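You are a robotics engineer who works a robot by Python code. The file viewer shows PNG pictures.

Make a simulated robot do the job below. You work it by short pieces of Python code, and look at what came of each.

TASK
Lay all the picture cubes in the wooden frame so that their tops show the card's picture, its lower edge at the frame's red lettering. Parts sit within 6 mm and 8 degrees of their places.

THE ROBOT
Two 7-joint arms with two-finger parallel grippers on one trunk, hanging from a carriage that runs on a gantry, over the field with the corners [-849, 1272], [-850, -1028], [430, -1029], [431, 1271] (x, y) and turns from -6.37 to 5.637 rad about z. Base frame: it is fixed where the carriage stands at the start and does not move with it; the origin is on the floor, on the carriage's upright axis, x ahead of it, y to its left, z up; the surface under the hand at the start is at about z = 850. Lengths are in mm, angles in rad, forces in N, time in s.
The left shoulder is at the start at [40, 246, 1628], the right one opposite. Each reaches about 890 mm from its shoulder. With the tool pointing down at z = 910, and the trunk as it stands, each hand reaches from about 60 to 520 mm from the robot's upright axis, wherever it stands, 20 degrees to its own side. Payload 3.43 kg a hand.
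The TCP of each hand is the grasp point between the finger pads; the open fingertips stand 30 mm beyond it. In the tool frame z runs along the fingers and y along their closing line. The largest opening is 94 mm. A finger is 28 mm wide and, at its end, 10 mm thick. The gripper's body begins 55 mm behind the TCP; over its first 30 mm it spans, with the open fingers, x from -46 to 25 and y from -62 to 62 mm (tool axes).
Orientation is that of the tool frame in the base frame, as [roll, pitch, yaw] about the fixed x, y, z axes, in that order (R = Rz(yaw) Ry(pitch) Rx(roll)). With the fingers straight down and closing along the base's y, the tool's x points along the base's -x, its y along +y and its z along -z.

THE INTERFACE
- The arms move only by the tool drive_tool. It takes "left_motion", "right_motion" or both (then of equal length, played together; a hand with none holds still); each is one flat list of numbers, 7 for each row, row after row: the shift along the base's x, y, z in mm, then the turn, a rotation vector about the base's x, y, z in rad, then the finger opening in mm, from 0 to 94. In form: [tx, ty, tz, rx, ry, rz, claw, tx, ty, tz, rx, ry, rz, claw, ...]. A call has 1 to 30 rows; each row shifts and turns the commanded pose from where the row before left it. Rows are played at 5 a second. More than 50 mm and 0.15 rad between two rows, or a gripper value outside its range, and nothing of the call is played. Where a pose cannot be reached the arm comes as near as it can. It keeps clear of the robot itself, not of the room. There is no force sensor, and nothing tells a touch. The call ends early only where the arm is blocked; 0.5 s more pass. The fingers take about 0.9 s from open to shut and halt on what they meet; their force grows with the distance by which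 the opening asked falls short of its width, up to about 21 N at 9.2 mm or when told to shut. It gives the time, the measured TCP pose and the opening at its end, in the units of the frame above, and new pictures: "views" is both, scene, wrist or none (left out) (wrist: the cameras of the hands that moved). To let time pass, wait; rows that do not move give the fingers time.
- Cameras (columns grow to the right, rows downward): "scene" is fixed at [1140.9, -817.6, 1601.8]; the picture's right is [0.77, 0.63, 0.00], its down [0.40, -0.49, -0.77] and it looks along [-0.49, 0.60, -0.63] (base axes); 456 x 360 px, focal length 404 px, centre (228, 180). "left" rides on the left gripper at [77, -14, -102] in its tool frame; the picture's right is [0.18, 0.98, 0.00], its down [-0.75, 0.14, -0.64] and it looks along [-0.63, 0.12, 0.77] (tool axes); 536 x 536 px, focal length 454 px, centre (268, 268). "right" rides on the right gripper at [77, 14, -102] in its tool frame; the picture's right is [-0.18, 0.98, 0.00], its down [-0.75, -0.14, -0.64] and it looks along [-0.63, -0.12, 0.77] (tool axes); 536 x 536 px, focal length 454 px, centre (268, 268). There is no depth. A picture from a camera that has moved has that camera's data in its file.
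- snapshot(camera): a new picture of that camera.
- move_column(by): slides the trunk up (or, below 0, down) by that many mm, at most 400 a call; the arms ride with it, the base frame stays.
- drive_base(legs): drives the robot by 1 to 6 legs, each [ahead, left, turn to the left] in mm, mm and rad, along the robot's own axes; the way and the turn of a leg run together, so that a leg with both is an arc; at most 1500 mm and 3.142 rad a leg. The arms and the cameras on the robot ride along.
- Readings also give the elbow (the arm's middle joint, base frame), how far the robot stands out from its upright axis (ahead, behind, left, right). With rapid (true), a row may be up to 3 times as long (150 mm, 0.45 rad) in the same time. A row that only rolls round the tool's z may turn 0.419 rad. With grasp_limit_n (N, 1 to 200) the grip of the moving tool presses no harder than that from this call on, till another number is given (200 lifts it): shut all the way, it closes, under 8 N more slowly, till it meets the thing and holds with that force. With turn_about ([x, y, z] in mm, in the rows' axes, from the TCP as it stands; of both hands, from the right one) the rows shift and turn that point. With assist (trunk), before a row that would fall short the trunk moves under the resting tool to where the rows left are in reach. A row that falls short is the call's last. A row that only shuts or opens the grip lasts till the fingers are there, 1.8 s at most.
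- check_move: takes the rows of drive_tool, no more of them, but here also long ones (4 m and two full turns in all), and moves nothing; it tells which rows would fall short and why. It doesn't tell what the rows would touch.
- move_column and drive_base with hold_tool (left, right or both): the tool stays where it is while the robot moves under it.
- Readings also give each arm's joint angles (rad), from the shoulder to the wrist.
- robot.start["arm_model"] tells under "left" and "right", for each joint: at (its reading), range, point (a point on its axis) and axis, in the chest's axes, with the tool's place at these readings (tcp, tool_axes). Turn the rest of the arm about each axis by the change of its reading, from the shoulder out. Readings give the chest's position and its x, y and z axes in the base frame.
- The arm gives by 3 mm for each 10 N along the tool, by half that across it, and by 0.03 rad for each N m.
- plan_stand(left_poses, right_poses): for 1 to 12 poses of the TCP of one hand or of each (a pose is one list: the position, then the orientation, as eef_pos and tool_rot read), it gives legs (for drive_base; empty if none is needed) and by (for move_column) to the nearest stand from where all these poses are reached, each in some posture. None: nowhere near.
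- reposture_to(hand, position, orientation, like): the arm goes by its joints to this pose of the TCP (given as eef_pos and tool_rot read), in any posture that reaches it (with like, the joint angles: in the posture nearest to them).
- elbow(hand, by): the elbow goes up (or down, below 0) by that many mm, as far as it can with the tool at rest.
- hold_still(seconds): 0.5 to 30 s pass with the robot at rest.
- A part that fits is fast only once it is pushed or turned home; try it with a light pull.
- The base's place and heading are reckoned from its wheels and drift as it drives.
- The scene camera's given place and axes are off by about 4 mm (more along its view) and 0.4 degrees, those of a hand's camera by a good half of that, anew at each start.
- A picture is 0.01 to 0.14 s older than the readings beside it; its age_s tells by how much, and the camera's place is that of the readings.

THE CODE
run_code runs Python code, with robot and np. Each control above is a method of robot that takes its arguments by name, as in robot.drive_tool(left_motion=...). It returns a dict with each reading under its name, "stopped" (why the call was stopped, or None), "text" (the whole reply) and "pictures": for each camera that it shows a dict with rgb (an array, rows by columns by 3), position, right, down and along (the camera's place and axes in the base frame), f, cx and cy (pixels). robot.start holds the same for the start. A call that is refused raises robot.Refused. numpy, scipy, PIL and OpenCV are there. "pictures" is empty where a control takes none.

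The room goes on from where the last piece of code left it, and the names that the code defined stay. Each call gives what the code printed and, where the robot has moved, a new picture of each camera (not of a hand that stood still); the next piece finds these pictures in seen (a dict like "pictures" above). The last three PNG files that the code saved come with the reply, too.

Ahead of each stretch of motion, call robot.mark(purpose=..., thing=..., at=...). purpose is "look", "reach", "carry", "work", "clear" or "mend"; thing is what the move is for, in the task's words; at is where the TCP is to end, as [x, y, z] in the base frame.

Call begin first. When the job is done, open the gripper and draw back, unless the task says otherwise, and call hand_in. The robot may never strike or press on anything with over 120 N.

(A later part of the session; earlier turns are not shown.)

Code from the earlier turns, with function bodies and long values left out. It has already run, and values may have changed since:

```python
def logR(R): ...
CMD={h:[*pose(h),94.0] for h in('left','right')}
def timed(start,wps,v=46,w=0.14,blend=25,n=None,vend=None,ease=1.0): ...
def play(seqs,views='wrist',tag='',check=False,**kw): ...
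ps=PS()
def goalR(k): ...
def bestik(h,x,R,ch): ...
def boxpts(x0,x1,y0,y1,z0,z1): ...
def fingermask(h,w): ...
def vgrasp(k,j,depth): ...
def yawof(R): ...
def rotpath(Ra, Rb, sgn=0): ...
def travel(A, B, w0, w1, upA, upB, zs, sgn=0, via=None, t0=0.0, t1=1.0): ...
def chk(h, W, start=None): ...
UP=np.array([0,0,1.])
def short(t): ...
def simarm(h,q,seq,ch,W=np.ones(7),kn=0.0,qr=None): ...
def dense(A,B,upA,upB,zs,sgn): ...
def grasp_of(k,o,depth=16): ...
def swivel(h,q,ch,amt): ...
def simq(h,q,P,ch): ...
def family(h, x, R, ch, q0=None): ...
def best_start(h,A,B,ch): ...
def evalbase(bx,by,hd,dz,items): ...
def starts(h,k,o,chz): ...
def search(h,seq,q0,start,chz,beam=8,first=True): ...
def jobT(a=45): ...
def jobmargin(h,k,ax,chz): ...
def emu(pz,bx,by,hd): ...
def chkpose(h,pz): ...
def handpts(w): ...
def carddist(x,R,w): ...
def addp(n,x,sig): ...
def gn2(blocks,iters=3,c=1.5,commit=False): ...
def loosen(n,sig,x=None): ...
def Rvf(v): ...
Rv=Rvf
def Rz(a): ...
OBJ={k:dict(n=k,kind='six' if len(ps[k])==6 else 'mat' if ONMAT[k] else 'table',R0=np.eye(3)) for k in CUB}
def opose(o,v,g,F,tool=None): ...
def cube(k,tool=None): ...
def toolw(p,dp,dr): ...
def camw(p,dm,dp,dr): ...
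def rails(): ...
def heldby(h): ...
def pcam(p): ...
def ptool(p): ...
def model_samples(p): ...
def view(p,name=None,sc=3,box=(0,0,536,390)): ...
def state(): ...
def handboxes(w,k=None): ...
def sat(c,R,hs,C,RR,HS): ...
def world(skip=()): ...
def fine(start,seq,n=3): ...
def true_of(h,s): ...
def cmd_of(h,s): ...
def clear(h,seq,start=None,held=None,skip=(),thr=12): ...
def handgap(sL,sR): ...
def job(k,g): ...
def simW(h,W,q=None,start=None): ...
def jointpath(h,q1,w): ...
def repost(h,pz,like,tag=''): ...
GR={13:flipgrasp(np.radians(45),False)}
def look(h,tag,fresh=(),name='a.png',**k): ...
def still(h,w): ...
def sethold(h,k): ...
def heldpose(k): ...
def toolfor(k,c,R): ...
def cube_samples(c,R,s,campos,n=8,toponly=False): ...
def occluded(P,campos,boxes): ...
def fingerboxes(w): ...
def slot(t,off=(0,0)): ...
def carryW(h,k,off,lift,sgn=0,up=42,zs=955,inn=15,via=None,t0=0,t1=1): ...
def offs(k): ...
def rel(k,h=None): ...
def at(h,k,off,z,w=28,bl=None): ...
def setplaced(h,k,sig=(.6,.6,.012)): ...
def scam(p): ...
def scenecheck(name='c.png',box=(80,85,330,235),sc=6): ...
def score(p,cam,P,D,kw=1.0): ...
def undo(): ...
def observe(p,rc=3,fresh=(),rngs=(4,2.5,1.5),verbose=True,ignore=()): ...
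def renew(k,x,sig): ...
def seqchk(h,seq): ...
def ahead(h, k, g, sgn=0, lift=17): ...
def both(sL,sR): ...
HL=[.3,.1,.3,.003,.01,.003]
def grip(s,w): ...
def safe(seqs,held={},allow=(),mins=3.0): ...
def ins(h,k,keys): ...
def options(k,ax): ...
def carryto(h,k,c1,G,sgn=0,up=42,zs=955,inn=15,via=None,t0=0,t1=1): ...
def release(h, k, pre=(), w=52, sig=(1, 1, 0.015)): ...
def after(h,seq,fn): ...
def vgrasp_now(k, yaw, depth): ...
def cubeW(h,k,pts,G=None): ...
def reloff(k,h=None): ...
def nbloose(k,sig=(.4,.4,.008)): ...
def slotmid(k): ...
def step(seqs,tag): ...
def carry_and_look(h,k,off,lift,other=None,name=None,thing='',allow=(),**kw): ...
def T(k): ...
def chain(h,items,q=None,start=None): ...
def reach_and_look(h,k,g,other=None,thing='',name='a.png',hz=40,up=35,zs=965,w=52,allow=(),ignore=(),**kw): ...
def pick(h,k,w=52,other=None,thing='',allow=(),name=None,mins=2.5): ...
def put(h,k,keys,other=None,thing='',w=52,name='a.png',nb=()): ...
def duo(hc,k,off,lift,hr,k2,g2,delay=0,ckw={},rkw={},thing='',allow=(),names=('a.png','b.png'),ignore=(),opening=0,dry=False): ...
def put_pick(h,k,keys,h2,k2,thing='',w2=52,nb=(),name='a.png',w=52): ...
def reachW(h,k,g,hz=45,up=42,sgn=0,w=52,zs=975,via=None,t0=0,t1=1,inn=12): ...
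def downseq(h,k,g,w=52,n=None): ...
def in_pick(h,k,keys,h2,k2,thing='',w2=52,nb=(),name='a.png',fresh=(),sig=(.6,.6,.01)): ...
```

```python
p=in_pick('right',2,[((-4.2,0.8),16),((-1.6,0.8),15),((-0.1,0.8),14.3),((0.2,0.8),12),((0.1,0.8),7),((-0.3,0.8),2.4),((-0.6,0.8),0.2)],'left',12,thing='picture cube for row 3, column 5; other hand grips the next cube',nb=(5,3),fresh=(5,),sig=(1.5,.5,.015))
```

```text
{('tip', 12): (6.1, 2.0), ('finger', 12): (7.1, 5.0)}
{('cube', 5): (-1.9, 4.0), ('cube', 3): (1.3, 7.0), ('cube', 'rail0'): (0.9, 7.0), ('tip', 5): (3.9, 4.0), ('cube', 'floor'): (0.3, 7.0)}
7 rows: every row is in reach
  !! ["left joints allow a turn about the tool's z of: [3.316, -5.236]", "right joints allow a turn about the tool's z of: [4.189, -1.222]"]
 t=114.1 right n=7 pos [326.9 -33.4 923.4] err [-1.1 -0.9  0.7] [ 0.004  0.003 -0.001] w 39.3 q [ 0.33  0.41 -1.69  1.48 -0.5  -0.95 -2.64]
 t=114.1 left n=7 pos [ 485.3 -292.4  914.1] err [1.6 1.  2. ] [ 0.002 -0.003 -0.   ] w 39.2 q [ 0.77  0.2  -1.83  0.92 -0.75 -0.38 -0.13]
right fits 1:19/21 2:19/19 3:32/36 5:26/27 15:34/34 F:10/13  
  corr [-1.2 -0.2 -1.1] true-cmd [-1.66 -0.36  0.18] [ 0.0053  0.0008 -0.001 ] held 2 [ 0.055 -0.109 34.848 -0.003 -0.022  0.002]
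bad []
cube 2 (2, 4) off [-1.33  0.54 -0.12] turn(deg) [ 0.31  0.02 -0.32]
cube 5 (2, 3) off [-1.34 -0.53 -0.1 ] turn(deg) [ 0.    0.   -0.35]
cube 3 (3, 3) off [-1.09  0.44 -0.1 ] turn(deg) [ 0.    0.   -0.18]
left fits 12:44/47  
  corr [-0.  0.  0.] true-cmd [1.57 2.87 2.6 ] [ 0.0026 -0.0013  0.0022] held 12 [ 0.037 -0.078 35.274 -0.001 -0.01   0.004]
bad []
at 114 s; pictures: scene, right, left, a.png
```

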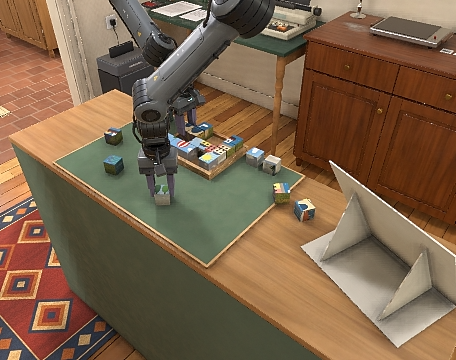

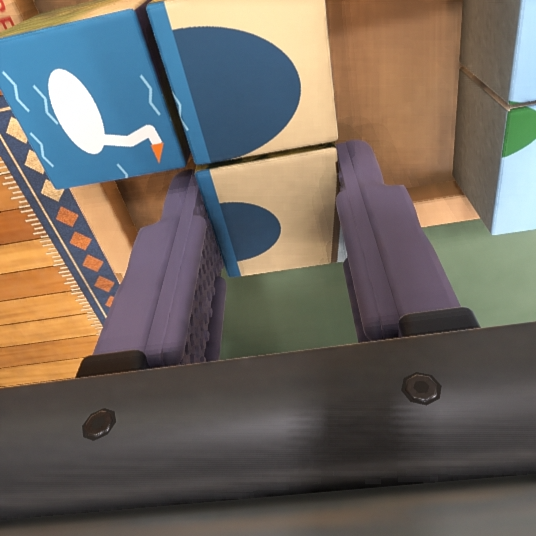

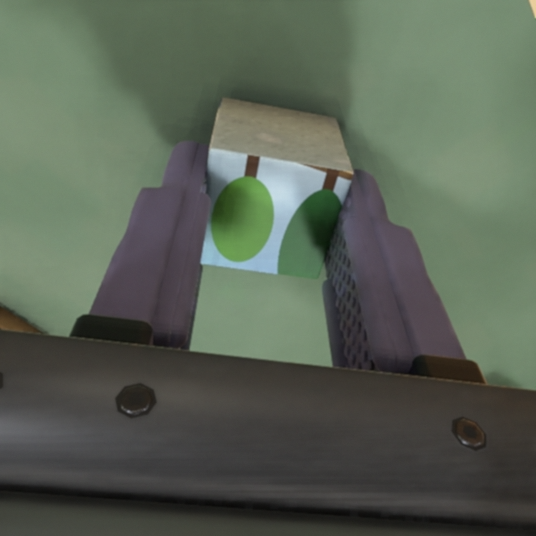

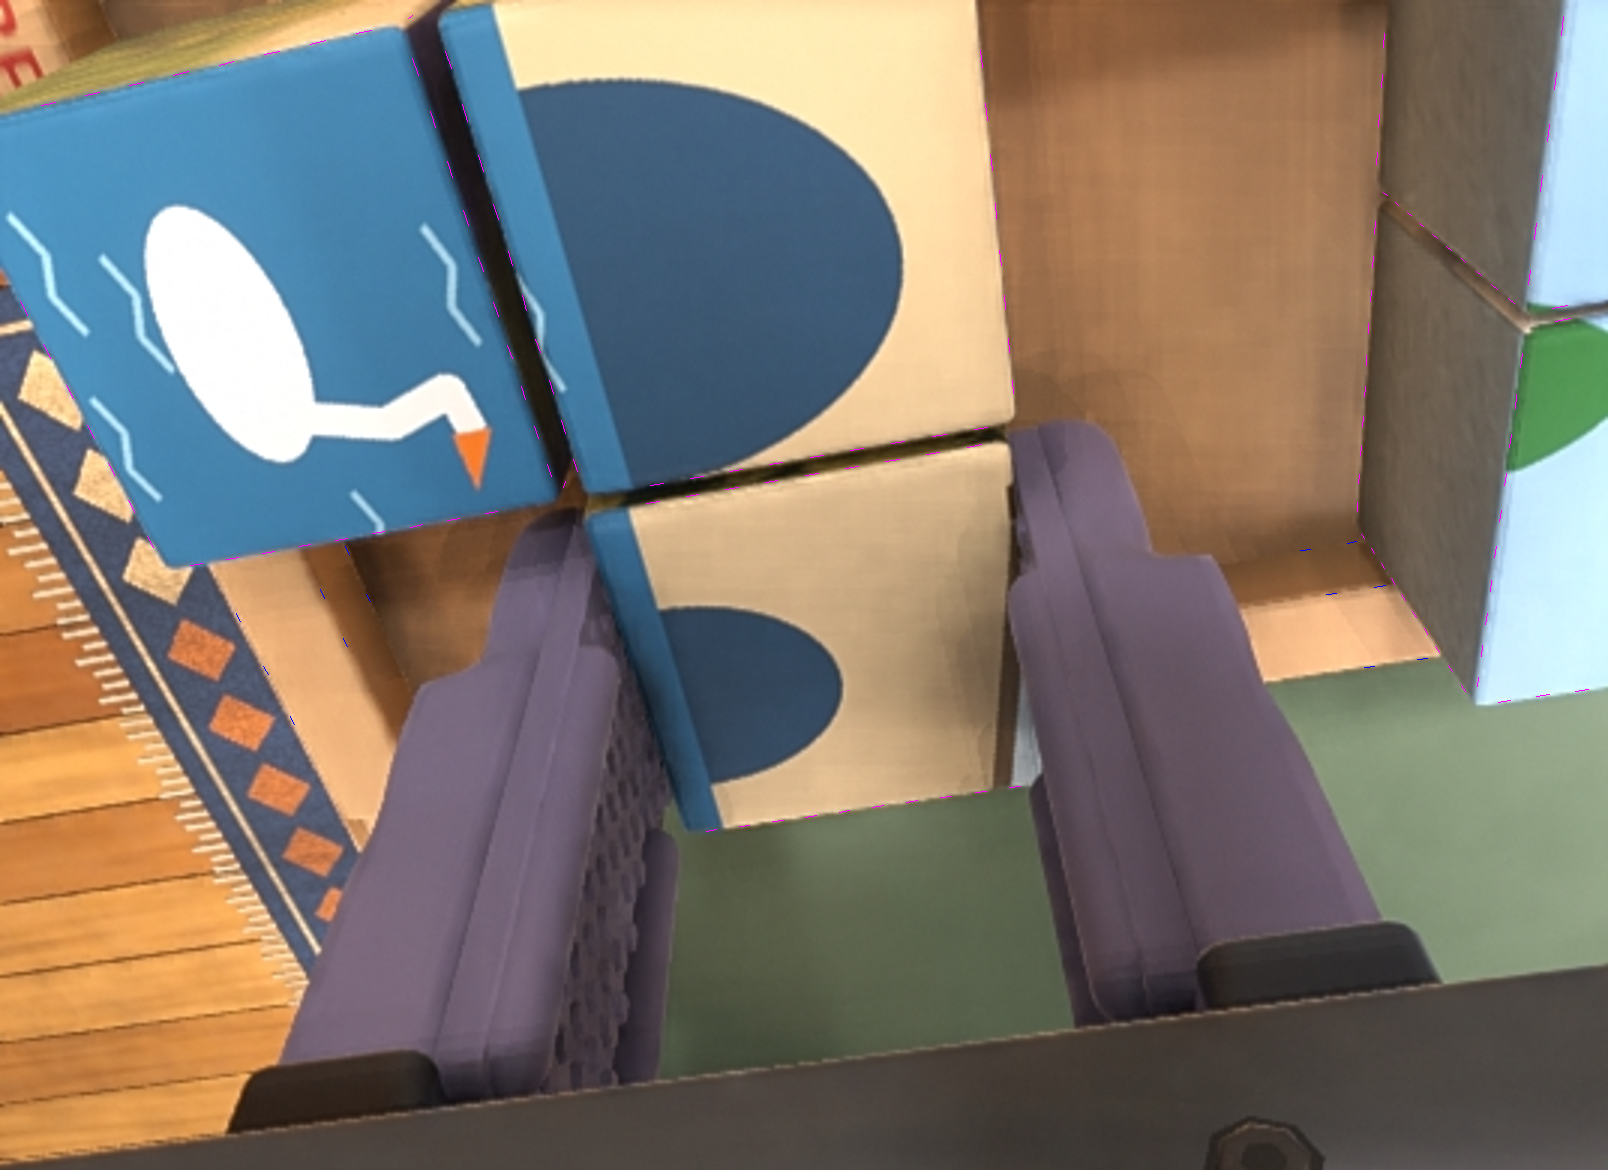

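```python
setplaced('right',2); print(slotmid(12))
r=duo('left',12,(1.0,0),45,'right',4,vgrasp(4,2,15),opening=4,delay=0,ckw=dict(inn=10,zs=960,sgn=1),dry=True)
chain('right',[(4,2,0,-1),(7,0,0,0),(9,0,0,0)])
```

```text
[(None, None), (-1.8, 1.54)]
left 20 {'cube-mat': (8.9, 0.3), 'cube-1': (5.3, 20.0), 'cube-2': (5.3, 20.0), 'cube-5': (5.3, 20.0), 'cube-15': (5.3, 20.0)}
right 11 {'tip-2': (5.8, 0.3), 'tip-3': (7.1, 4.0), 'tip-5': (6.9, 0.3), 'finger-2': (6.7, 0.3), 'finger-3': (7.6, 0.3), 'finger-5': (7.2, 0.3)}
hands (9, 'wrist', 'cam', 20.0)
20 rows: every row is in reach
NOT SAFE
4 2 -179 0 6 26 m 0.21 6 0.19 6 el 357 257 [-0.29  0.12 -1.14  1.35  0.46 -1.07 -0.9 ]
7 0 16 0 9 12 m 0.54 1 0.44 1 el 263 231 [-0.21  0.04 -1.24  1.25  0.42 -1.1  -0.77]
9 0 16 90 10 13 m 0.44 1 0.43 1 el 236 241 [ 0.01  0.45 -1.44  1.53 -0.14 -1.08 -1.62]
at 114 s; pictures: scene
```

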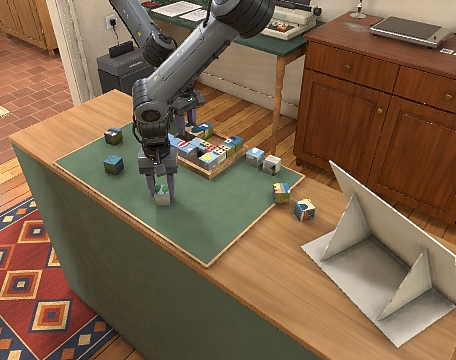

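```python
def open_reach(h,k,g,thing='',name='a.png',other=None,allow=(),ignore=(),wopen=52,**rkw):
    GR[k]=g; rk=dict(hz=40,up=35,zs=965,w=52); rk.update(rkw); kc=CMD[h]; CMD[h]=still(h,wopen)
    try:
        s=timed(CMD[h],reachW(h,k,g,**rk),vend=14); seqs={h:s}; seqs.update(other or {}); ok=safe(seqs,allow=list(allow))
    finally: CMD[h]=kc
    if not ok: return None
    robot.mark(purpose='clear',thing='the laid picture cube',at=[float(v) for v in CMD[h][0]+[0,0,35]]); play({h:[still(h,wopen)]},tag='open')
    robot.mark(purpose='reach',thing=thing,at=[float(v) for v in job(k,g)[0][0]])
    c0=cube(k)[0]; step(seqs,'pre%d'%k); p=look(h,'pre%d'%k,name=name,ignore=ignore); print('bad',p['bad'],'moved',(cube(k)[0]-c0).round(1)); return p
p=open_reach('right',4,vgrasp(4,2,15),thing='picture cube for row 4, column 3',up=30,zs=958)
```

```text
right 7 {'tip-2': (5.9, 0.3), 'tip-3': (7.2, 0.3), 'tip-5': (7.1, 0.3)}
hands (171, 'wrist', 'cam', 0.5)
7 rows: every row is in reach
  !! ["right joints allow a turn about the tool's z of: [4.189, -1.222]"]
 t=114.9 right n=1 pos [326.7 -33.4 923.3] err [-1.3 -0.9  0.6] [ 0.004  0.003 -0.001] w 52.1 q [ 0.33  0.41 -1.69  1.48 -0.5  -0.95 -2.64]
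  !! ["right joints allow a turn about the tool's z of: [5.934, -0.698]"]
 t=116.9 right n=7 pos [184.2   7.5 952.2] err [-0.9  0.3 -0.4] [ 0.004 -0.001  0.005] w 52.1 q [ 0.44  0.79 -1.95  1.77 -0.26 -0.88 -2.75]
right fits 4:56/70 M:15/15  
  corr [ 0.4 -0.4  0.2] true-cmd [-1.79  1.1  -0.65] [0.0033 0.0006 0.003 ]
bad [] moved [-0. -0. -0.]
at 117 s; pictures: scene, right, a.png
```

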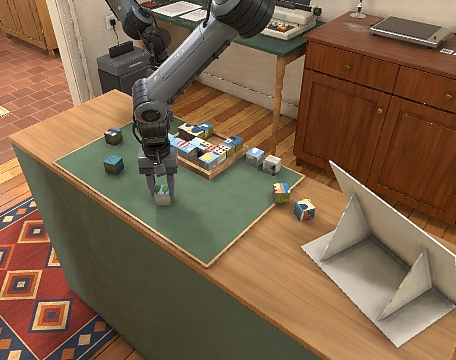

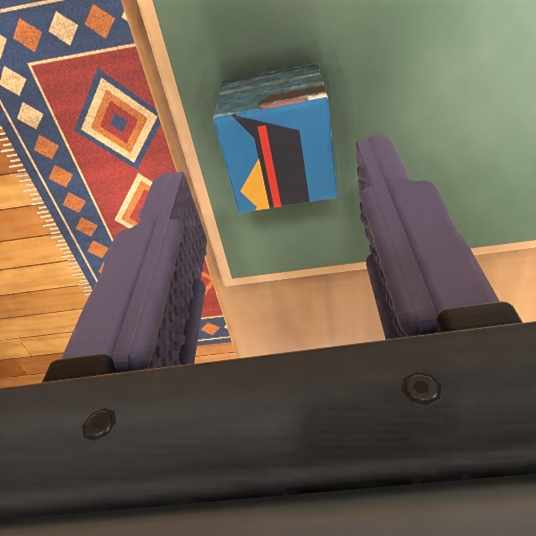

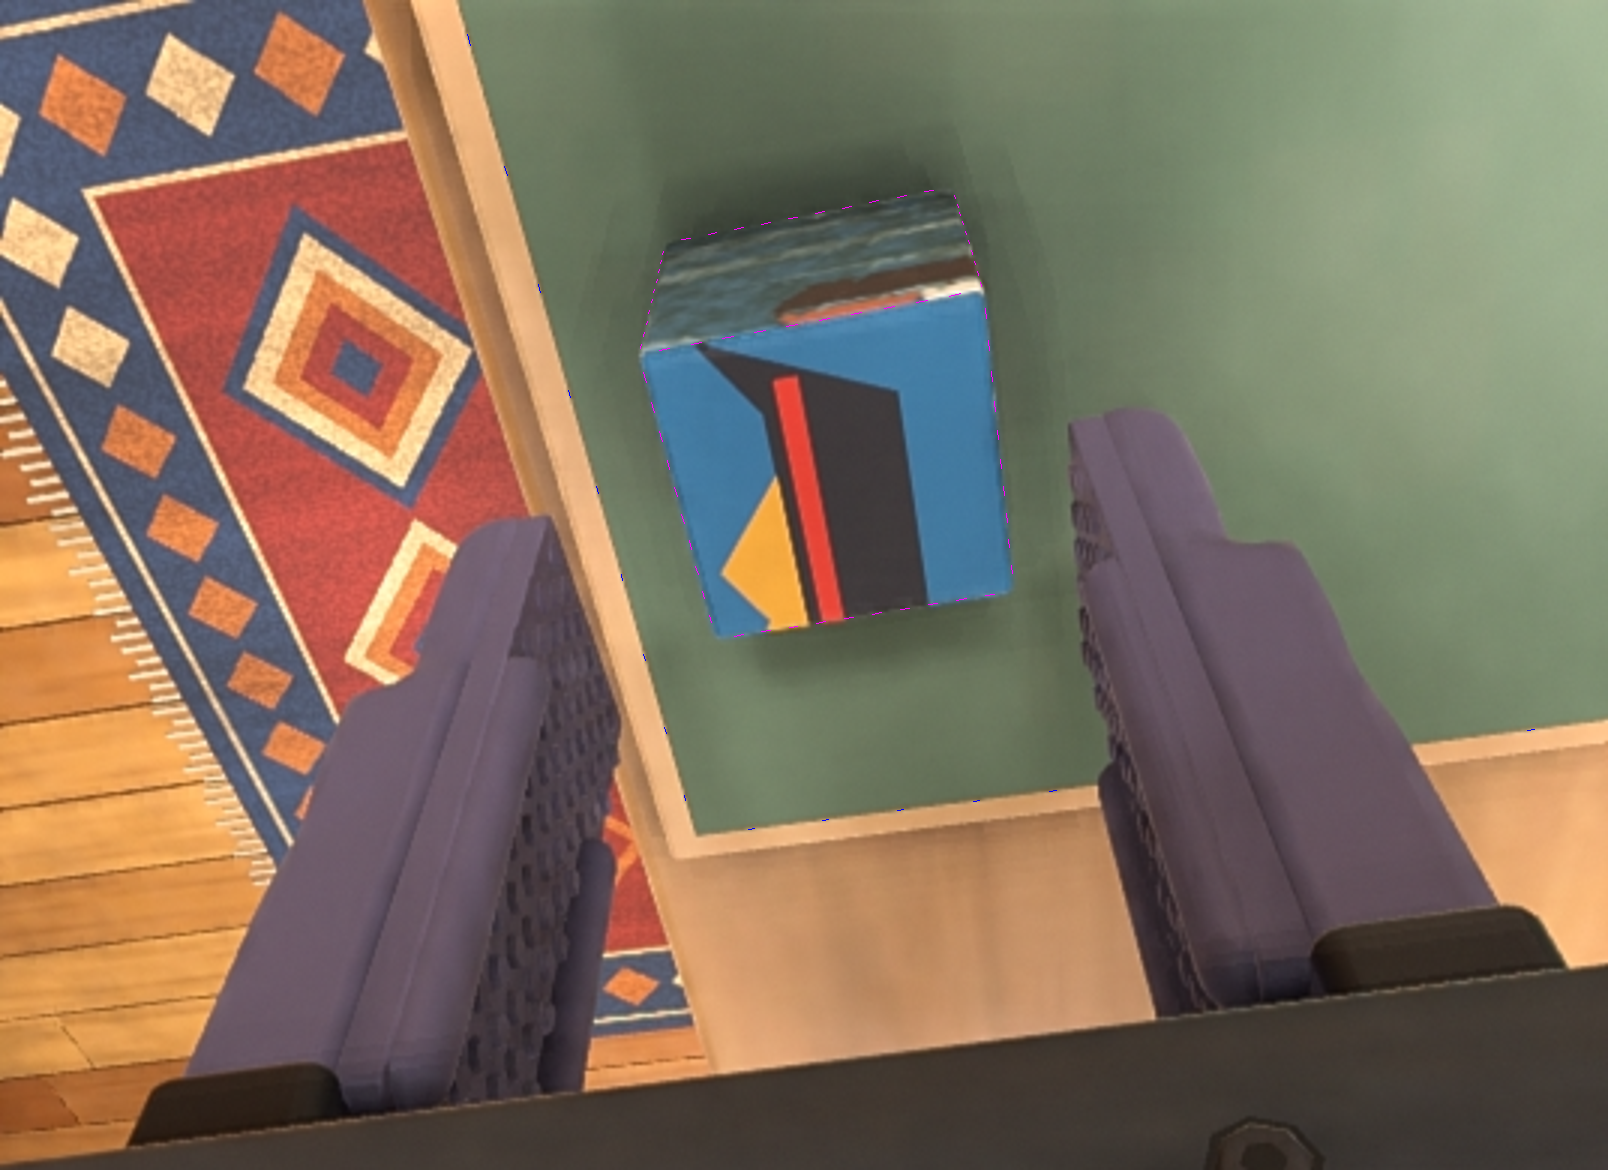

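```python
p=pick('right',4,thing='picture cube for row 4, column 3')
if p: p=carry_and_look('right',4,(5,-4),15,name='a.png',thing='picture cube for row 4, column 3',inn=34,zs=960,sgn=-1,t1=0.92)
```

```text
right 5 {'tip-4': (6.1, 2.0), 'finger-4': (7.1, 5.0)}
hands (286, 'wrist', 'cam', 5.0)
5 rows: every row is in reach
  !! ["right joints allow a turn about the tool's z of: [5.585, -0.698]"]
 t=118.9 right n=6 pos [184.    7.2 912.6] err [-1.2  1.5 -0.9] [ 0.002 -0.002 -0.003] w 39.1 q [ 0.42  0.71 -1.96  1.61 -0.22 -0.81 -2.76]
right fits 4:36/45 M:8/8  
  corr [-0.4 -0.3  0.3] true-cmd [-0.29  0.4   0.16] [ 0.0029  0.001  -0.0009] held 4 [-0.528 -0.154 35.001  0.005 -0.005  0.002]
bad [] w 39.1
right 27 {'cube-mat': (8.1, 0.3), 'cube-3': (2.6, 24.7), 'cube-5': (3.1, 24.7), 'cube-rail3': (5.4, 27.0)}
hands (173, 'wrist', 'body', 27.0)
27 rows: every row is in reach
NOT SAFE
at 119 s; pictures: scene, right
```

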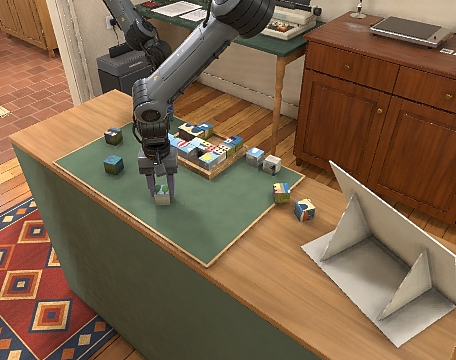

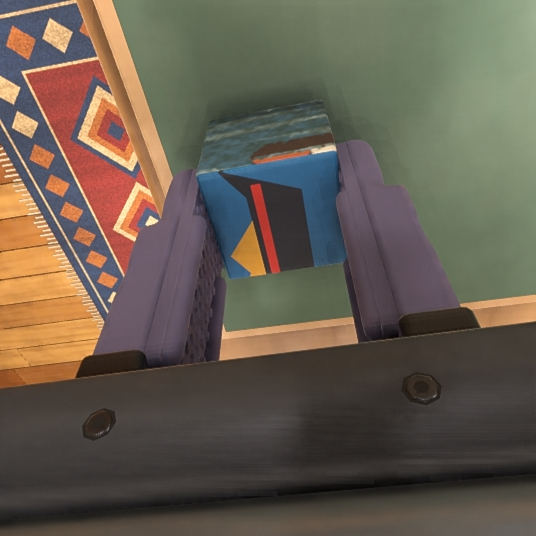

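```python
p=carry_and_look('right',4,(6,-4),15,name='a.png',thing='picture cube for row 4, column 3',inn=42,zs=965,sgn=-1,t1=0.92)
```

```text
right 27 {'cube-mat': (8.1, 0.3), 'cube-3': (5.6, 24.7), 'cube-5': (6.1, 24.7), 'cube-rail3': (5.4, 27.0)}
hands (173, 'wrist', 'body', 27.0)
27 rows: every row is in reach
  !! ["right joints allow a turn about the tool's z of: [1.396, -4.712]"]
 t=124.8 right n=27 pos [416.9   4.8 938.7] err [0.4 1.4 0.7] [0.003 0.001 0.003] w 39.1 q [-0.23  0.16 -1.22  1.4   0.4  -1.16 -0.77]
right fits 3:24/24 4:35/38 5:23/30 6:36/41 10:19/22 11:15/19 13:12/15 17:11/15 F:14/14  
  corr [-0.4 -1.2 -0.1] true-cmd [0.27 1.26 0.41] [ 0.0048 -0.0004  0.0054] held 4 [-0.824 -0.249 35.328  0.006 -0.011  0.002]
cube 4 (3, 2) off [ 6.9  -3.17 14.92] turn(deg) [ 0.07 -0.44  0.33] [(-2.03, None), (None, None)]
at 125 s; pictures: scene, right, a.png
```

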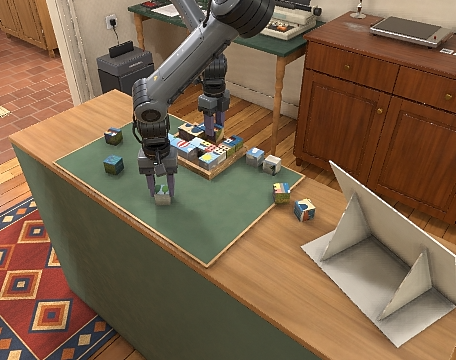

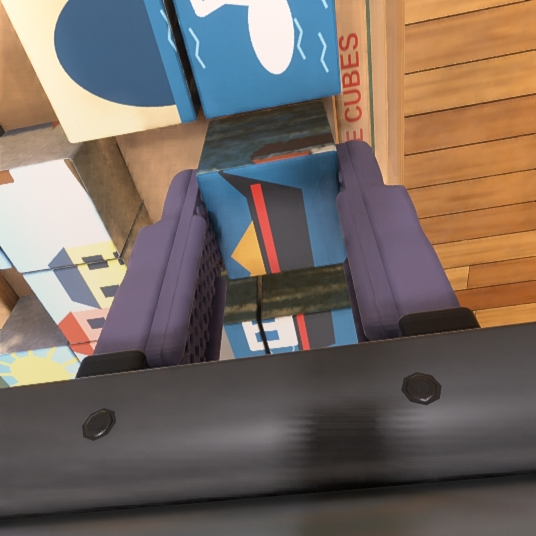

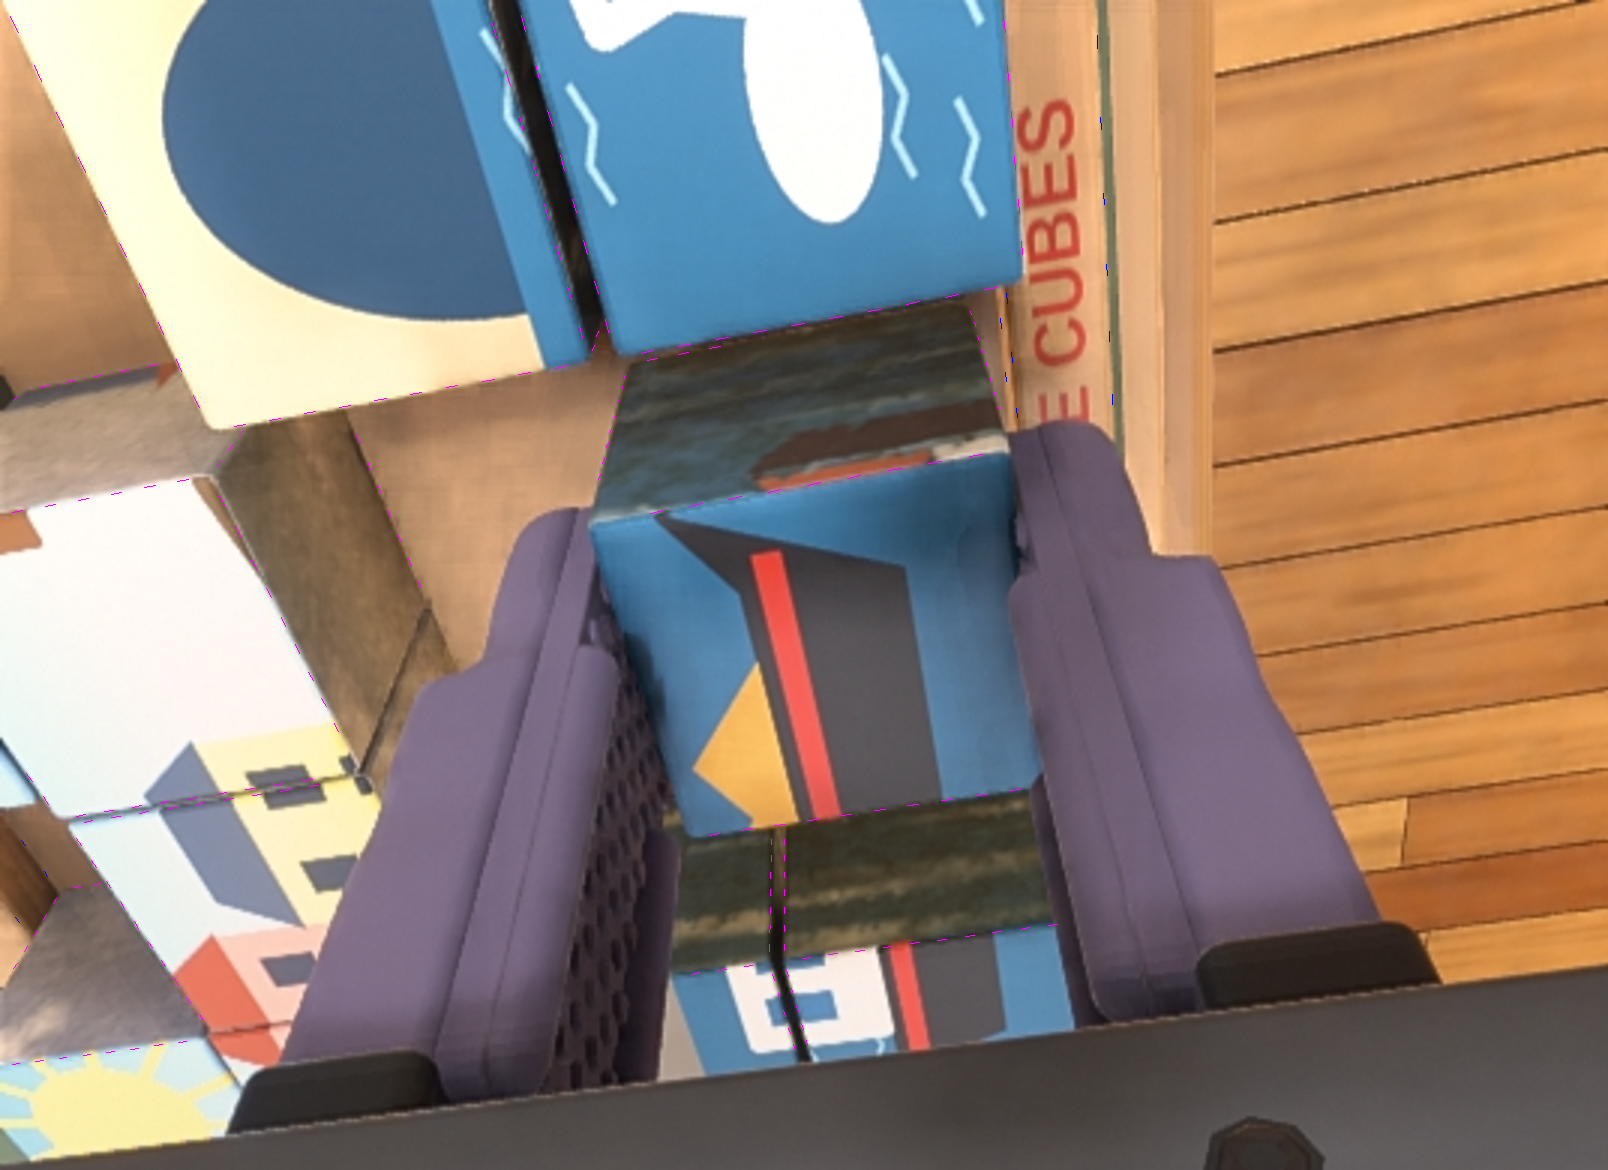

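```python
p=put('right',4,[((5.2,-2.7),9.5),((3,-1.6),4),((0.6,-0.2),1.2),((-1.0,0.7),0.2),((-1.2,0.8),0)],thing='picture cube for row 4, column 3',nb=(3,5,6))
```

```text
{('tip', 3): (5.8, 5.7)}
every row is in reach
  !! ["right joints allow a turn about the tool's z of: [1.396, -4.538]"]
 t=126.5 right n=6 pos [407.1   8.5 922.6] err [-1.6  1.  -0.5] [-0.    -0.003 -0.001] w 52.2 q [-0.23  0.15 -1.21  1.35  0.38 -1.11 -0.76]
right fits 2:5/9 3:33/33 4:38/40 5:31/37 6:20/21 10:26/28 13:11/16 F:11/12  
  corr [ 0.2 -1.   1.5] true-cmd [0.45 0.74 0.04] [ 0.0011 -0.0001  0.0022]
bad []
cube 4 (3, 2) off [-1.59 -0.07 -0.1 ] turn(deg) [0.   0.   0.03]
cube 3 (3, 3) off [-0.91  0.73 -0.1 ] turn(deg) [ 0.    0.   -0.08]
cube 5 (2, 3) off [-1.04 -0.5  -0.1 ] turn(deg) [0.   0.   0.16]
cube 6 (1, 2) off [ 1.76 -0.96 -0.1 ] turn(deg) [0.   0.   0.22]
at 127 s; pictures: scene, right, a.png
```

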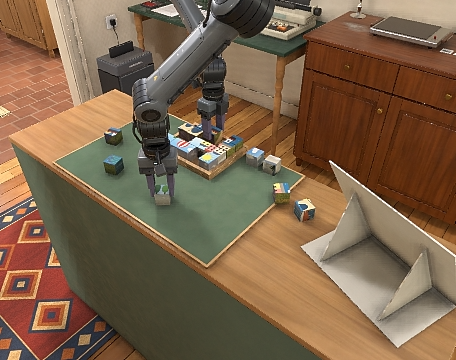

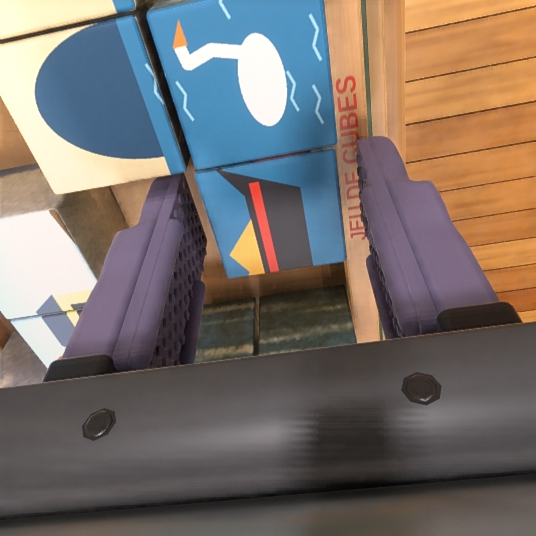

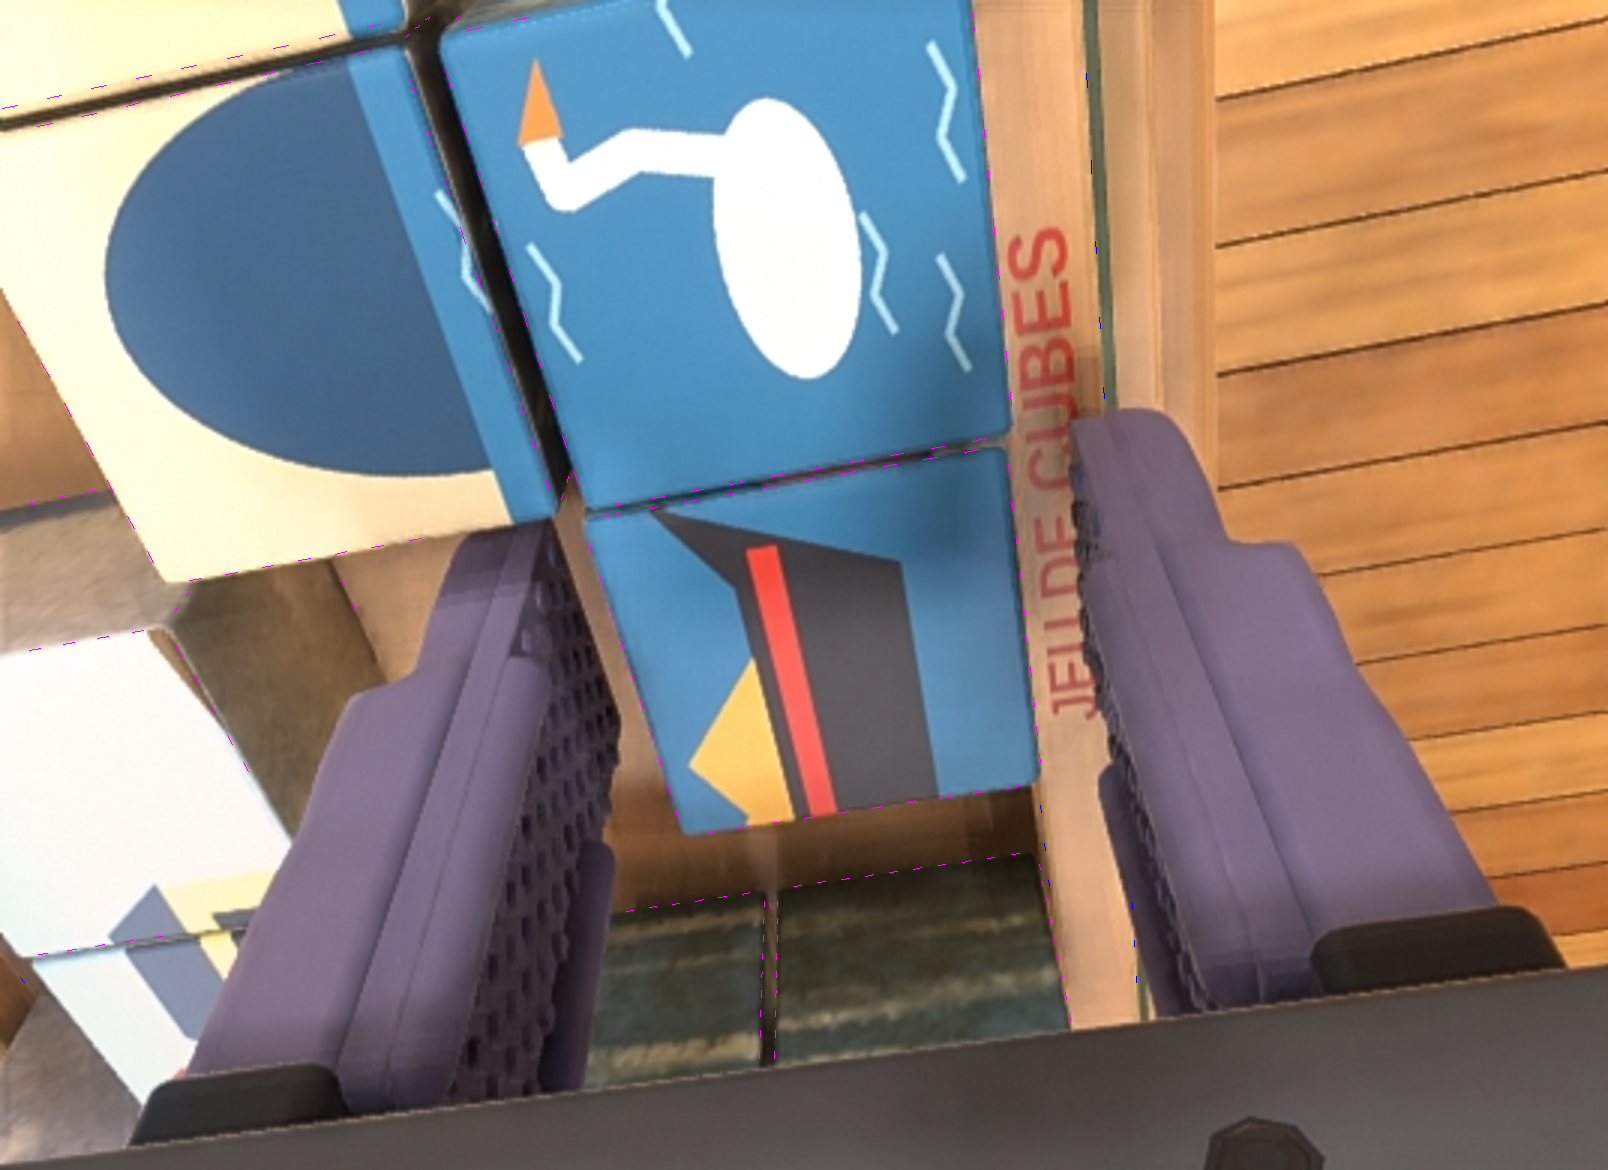

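```python
loosen(OBJ[2]['n'],(1.0,.4,.008)); ps.x[ps.i[OBJ[2]['n']]][0]+=1.0; ps.m[ps.i[OBJ[2]['n']]][0]+=1.0
print(slotmid(12))
r=duo('left',12,(2.0,-0.1),46,'right',7,vgrasp(7,0,15),delay=0,ckw=dict(inn=10,zs=960,sgn=1),rkw=dict(zs=972),thing='picture cube for row 2, column 5; other hand goes to the next cube')
```

```text
[(None, None), (-1.81, 2.01)]
left 20 {'cube-mat': (8.9, 0.3), 'cube-1': (6.3, 20.0), 'cube-2': (6.3, 20.0), 'cube-5': (6.3, 20.0), 'cube-15': (6.3, 20.0)}
right 11 {'tip-3': (6.5, 0.3), 'tip-4': (5.7, 0.3), 'tip-5': (5.9, 0.7)}
hands (95, 'body', 'wrist', 19.0)
20 rows: every row is in reach
  !! ["left joints allow a turn about the tool's z of: [6.283, -2.793]", "right joints allow a turn about the tool's z of: [2.094, -3.665]"]
 t=131.0 left n=20 pos [330.2 -76.7 970.1] err [1.2 0.7 3.3] [-0.002  0.003 -0.001] w 38.9 q [ 0.16  0.13 -1.29  1.37 -0.61 -1.23  1.92]
 t=131.0 right n=20 pos [ 148.3 -193.6  953.8] err [-1.4  0.4  1. ] [0.003 0.002 0.   ] w 52.2 q [-0.25  0.23 -0.19  1.51 -0.45 -1.18 -1.23]
left fits 2:19/22 5:28/28 6:51/61 11:14/20 12:41/47 14:15/15 17:0/6 F:18/21  
  corr [ 0.8 -0.1 -0. ] true-cmd [1.68 0.5  3.17] [ 0.0002  0.0037 -0.0022] held 12 [-0.057  0.    35.68  -0.002 -0.007  0.003]
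bad []
cube 12 (1, 4) off [ 1.99 -2.67 46.13] turn(deg) [ 0.08  0.22 -0.24] [(None, None), (-1.82, 1.84)]
right fits 7:63/70 9:11/11  
  corr [-0.2 -0.2  1. ] true-cmd [0.2  0.8  0.68] [0.002  0.0032 0.0005]
bad [] moved [ 0.  0. -0.]
at 131 s; pictures: scene, right, left, a.png, b.png
```

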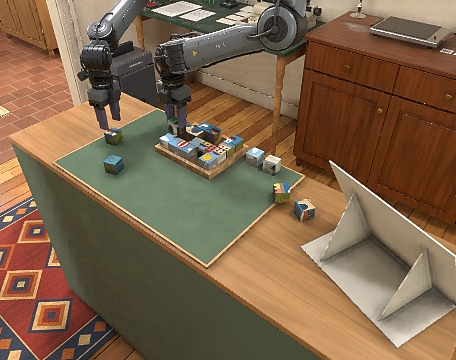

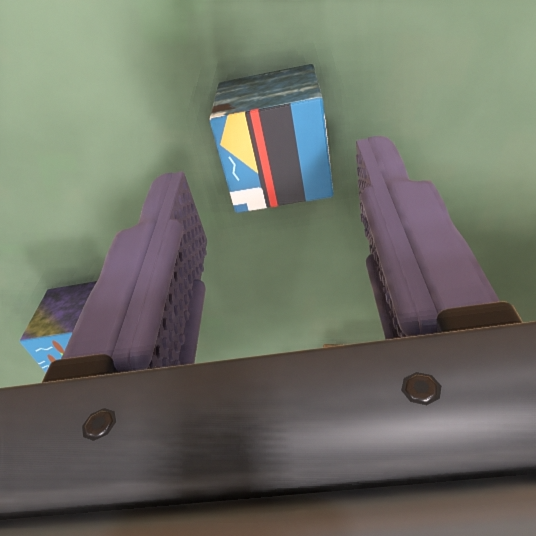

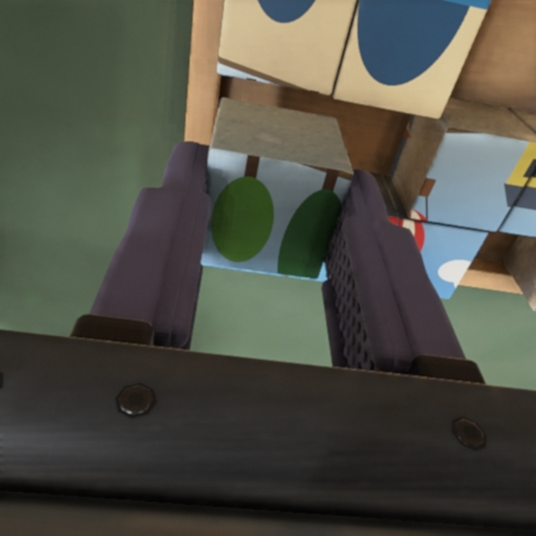

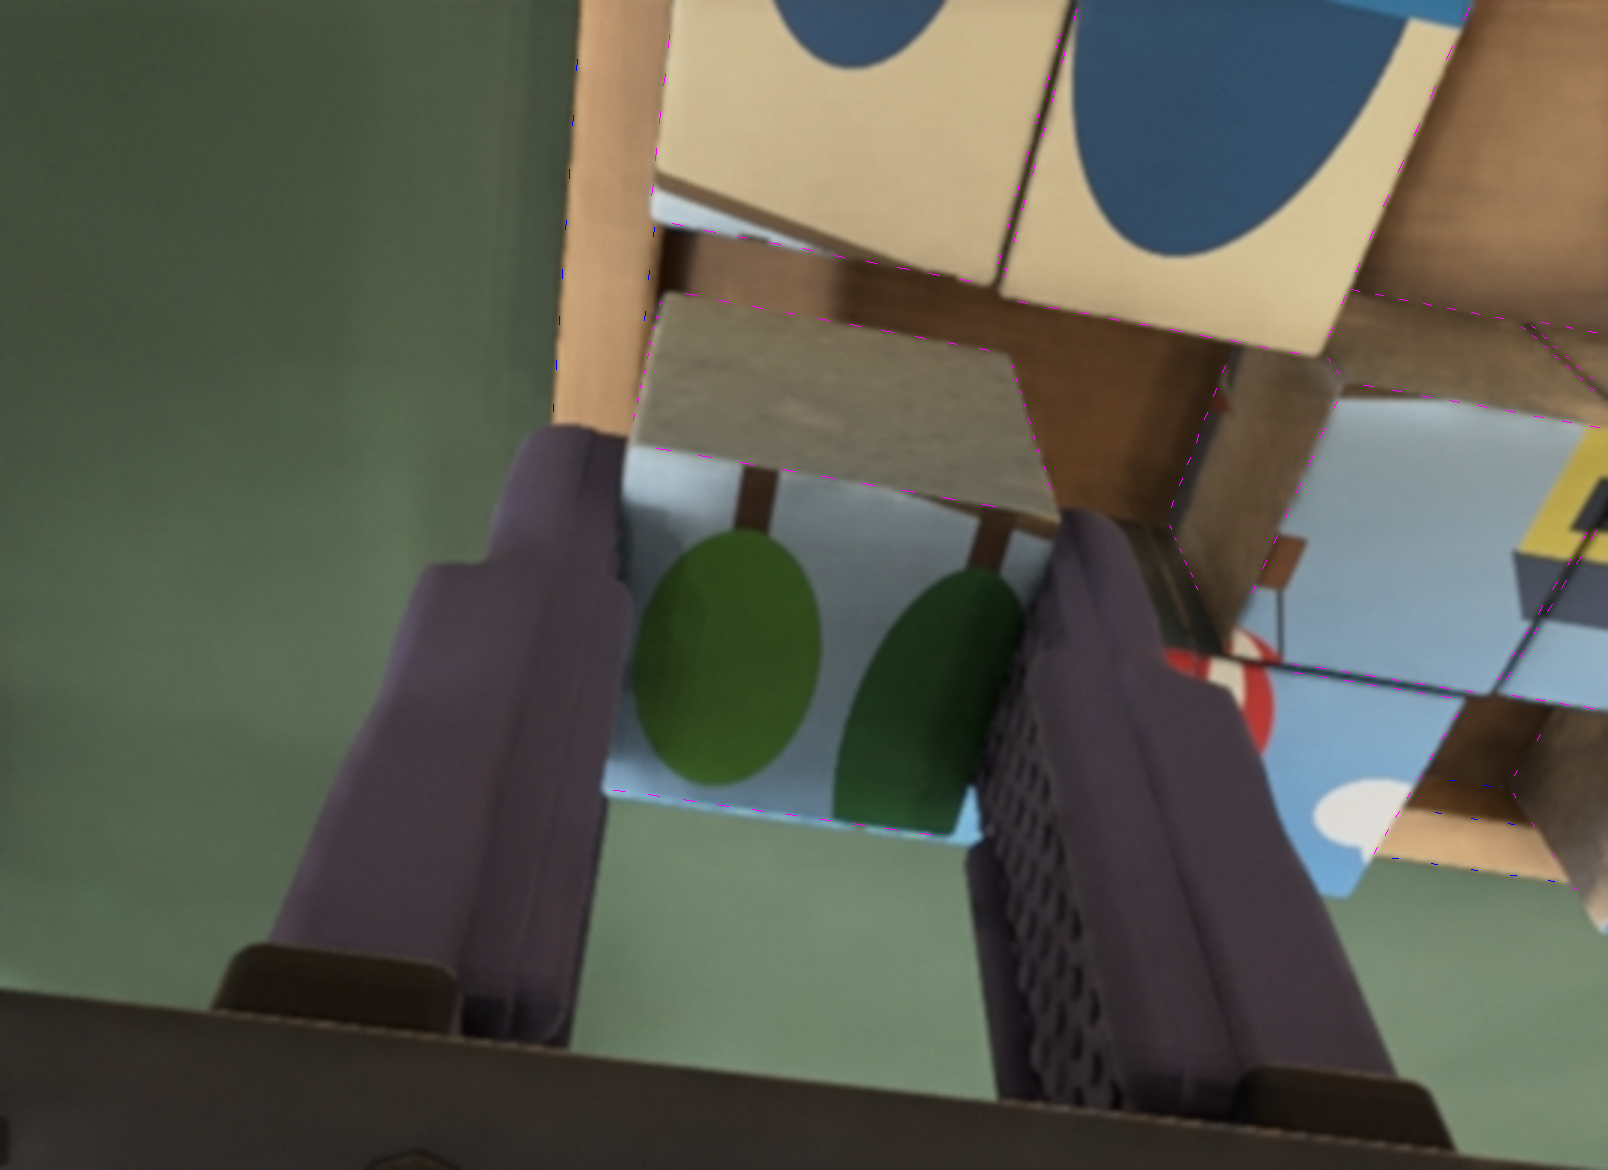

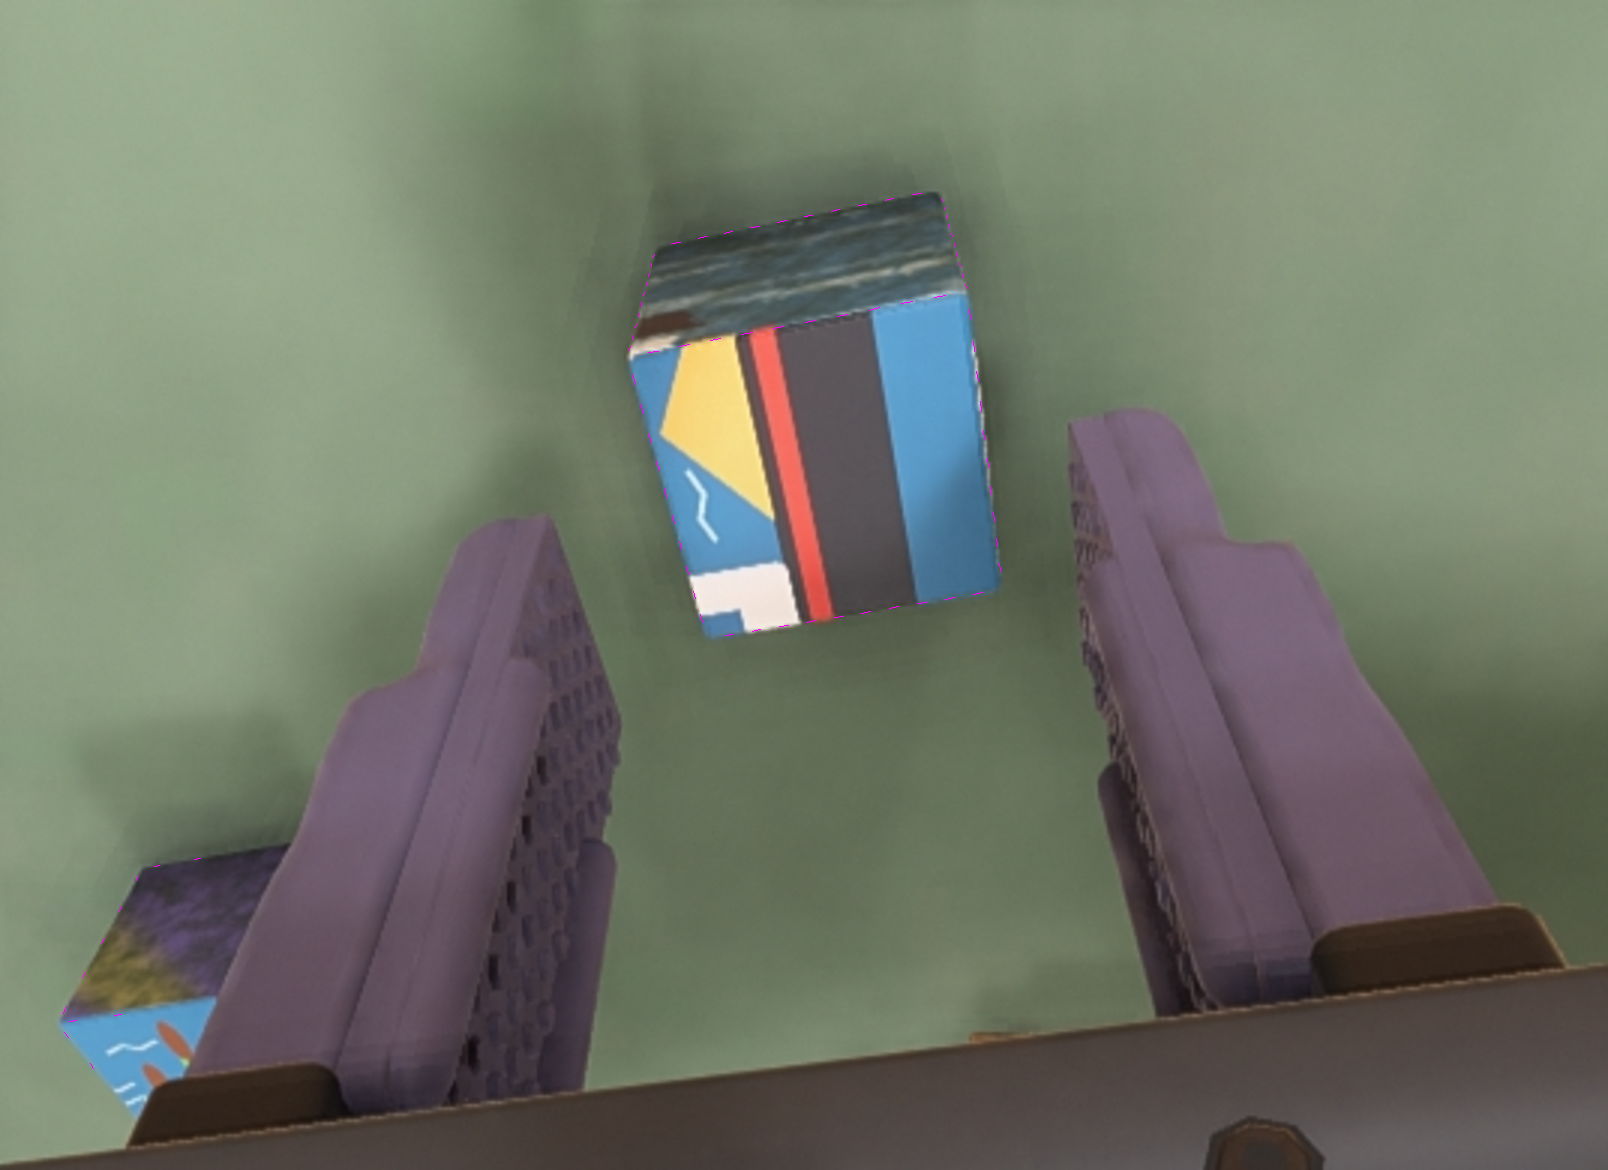

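```python
p=in_pick('left',12,[((1.2,-1.4),45),((0.5,-0.3),43.6),((0.2,-0.1),42),((0.1,-0.1),39.5),((0.1,-0.1),36.5),((0.1,-0.1),33.5)],'right',7,thing='picture cube for row 2, column 5; other hand grips the next cube',nb=(2,15,5),sig=(.3,.3,.006))
```

```text
{('tip', 7): (6.1, 5.0), ('finger', 7): (7.1, 5.0)}
{('cube', 1): (1.7, 3.3), ('cube', 2): (2.0, 3.3), ('cube', 5): (0.8, 3.7), ('cube', 15): (1.9, 6.0)}
6 rows: every row is in reach
  !! ["left joints allow a turn about the tool's z of: [6.283, -2.618]", "right joints allow a turn about the tool's z of: [1.745, -3.665]"]
 t=132.7 left n=6 pos [327.2 -74.2 955.4] err [0.2 0.6 1.2] [-0.002  0.001 -0.003] w 38.9 q [ 0.17  0.12 -1.34  1.31 -0.55 -1.19  1.91]
 t=132.7 right n=6 pos [ 149.4 -194.   914. ] err [-0.5  0.   1.9] [-0.003 -0.    -0.   ] w 39.0 q [-0.19  0.25 -0.27  1.34 -0.38 -1.05 -1.24]
left fits 1:6/6 2:23/26 5:31/33 6:30/46 11:7/8 12:28/37 14:14/14 15:16/16 17:0/5 F:16/16  
  corr [0.5 1.  0.5] true-cmd [0.98 0.84 1.5 ] [-0.0035  0.0041 -0.0024] held 12 [-0.187  0.106 35.77   0.001 -0.009  0.007]
bad []
cube 12 (1, 4) off [-0.51 -0.02 31.75] turn(deg) [-0.34  0.21 -0.19]
cube 2 (2, 4) off [-0.52  0.68 -0.1 ] turn(deg) [ 0.    0.   -0.27]
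cube 15 (0, 4) off [ 0.49 -0.85 -0.1 ] turn(deg) [ 0.    0.   -0.06]
cube 5 (2, 3) off [-1.13 -0.34 -0.1 ] turn(deg) [ 0.    0.   -0.06]
right fits 7:41/45 9:12/12  
  corr [-0.7 -0.7 -0.3] true-cmd [-0.46  1.36  0.44] [-0.0015 -0.0015 -0.0021] held 7 [-0.385 -0.032 34.596  0.001 -0.006  0.   ]
bad []
at 133 s; pictures: scene, right, left, a.png
```

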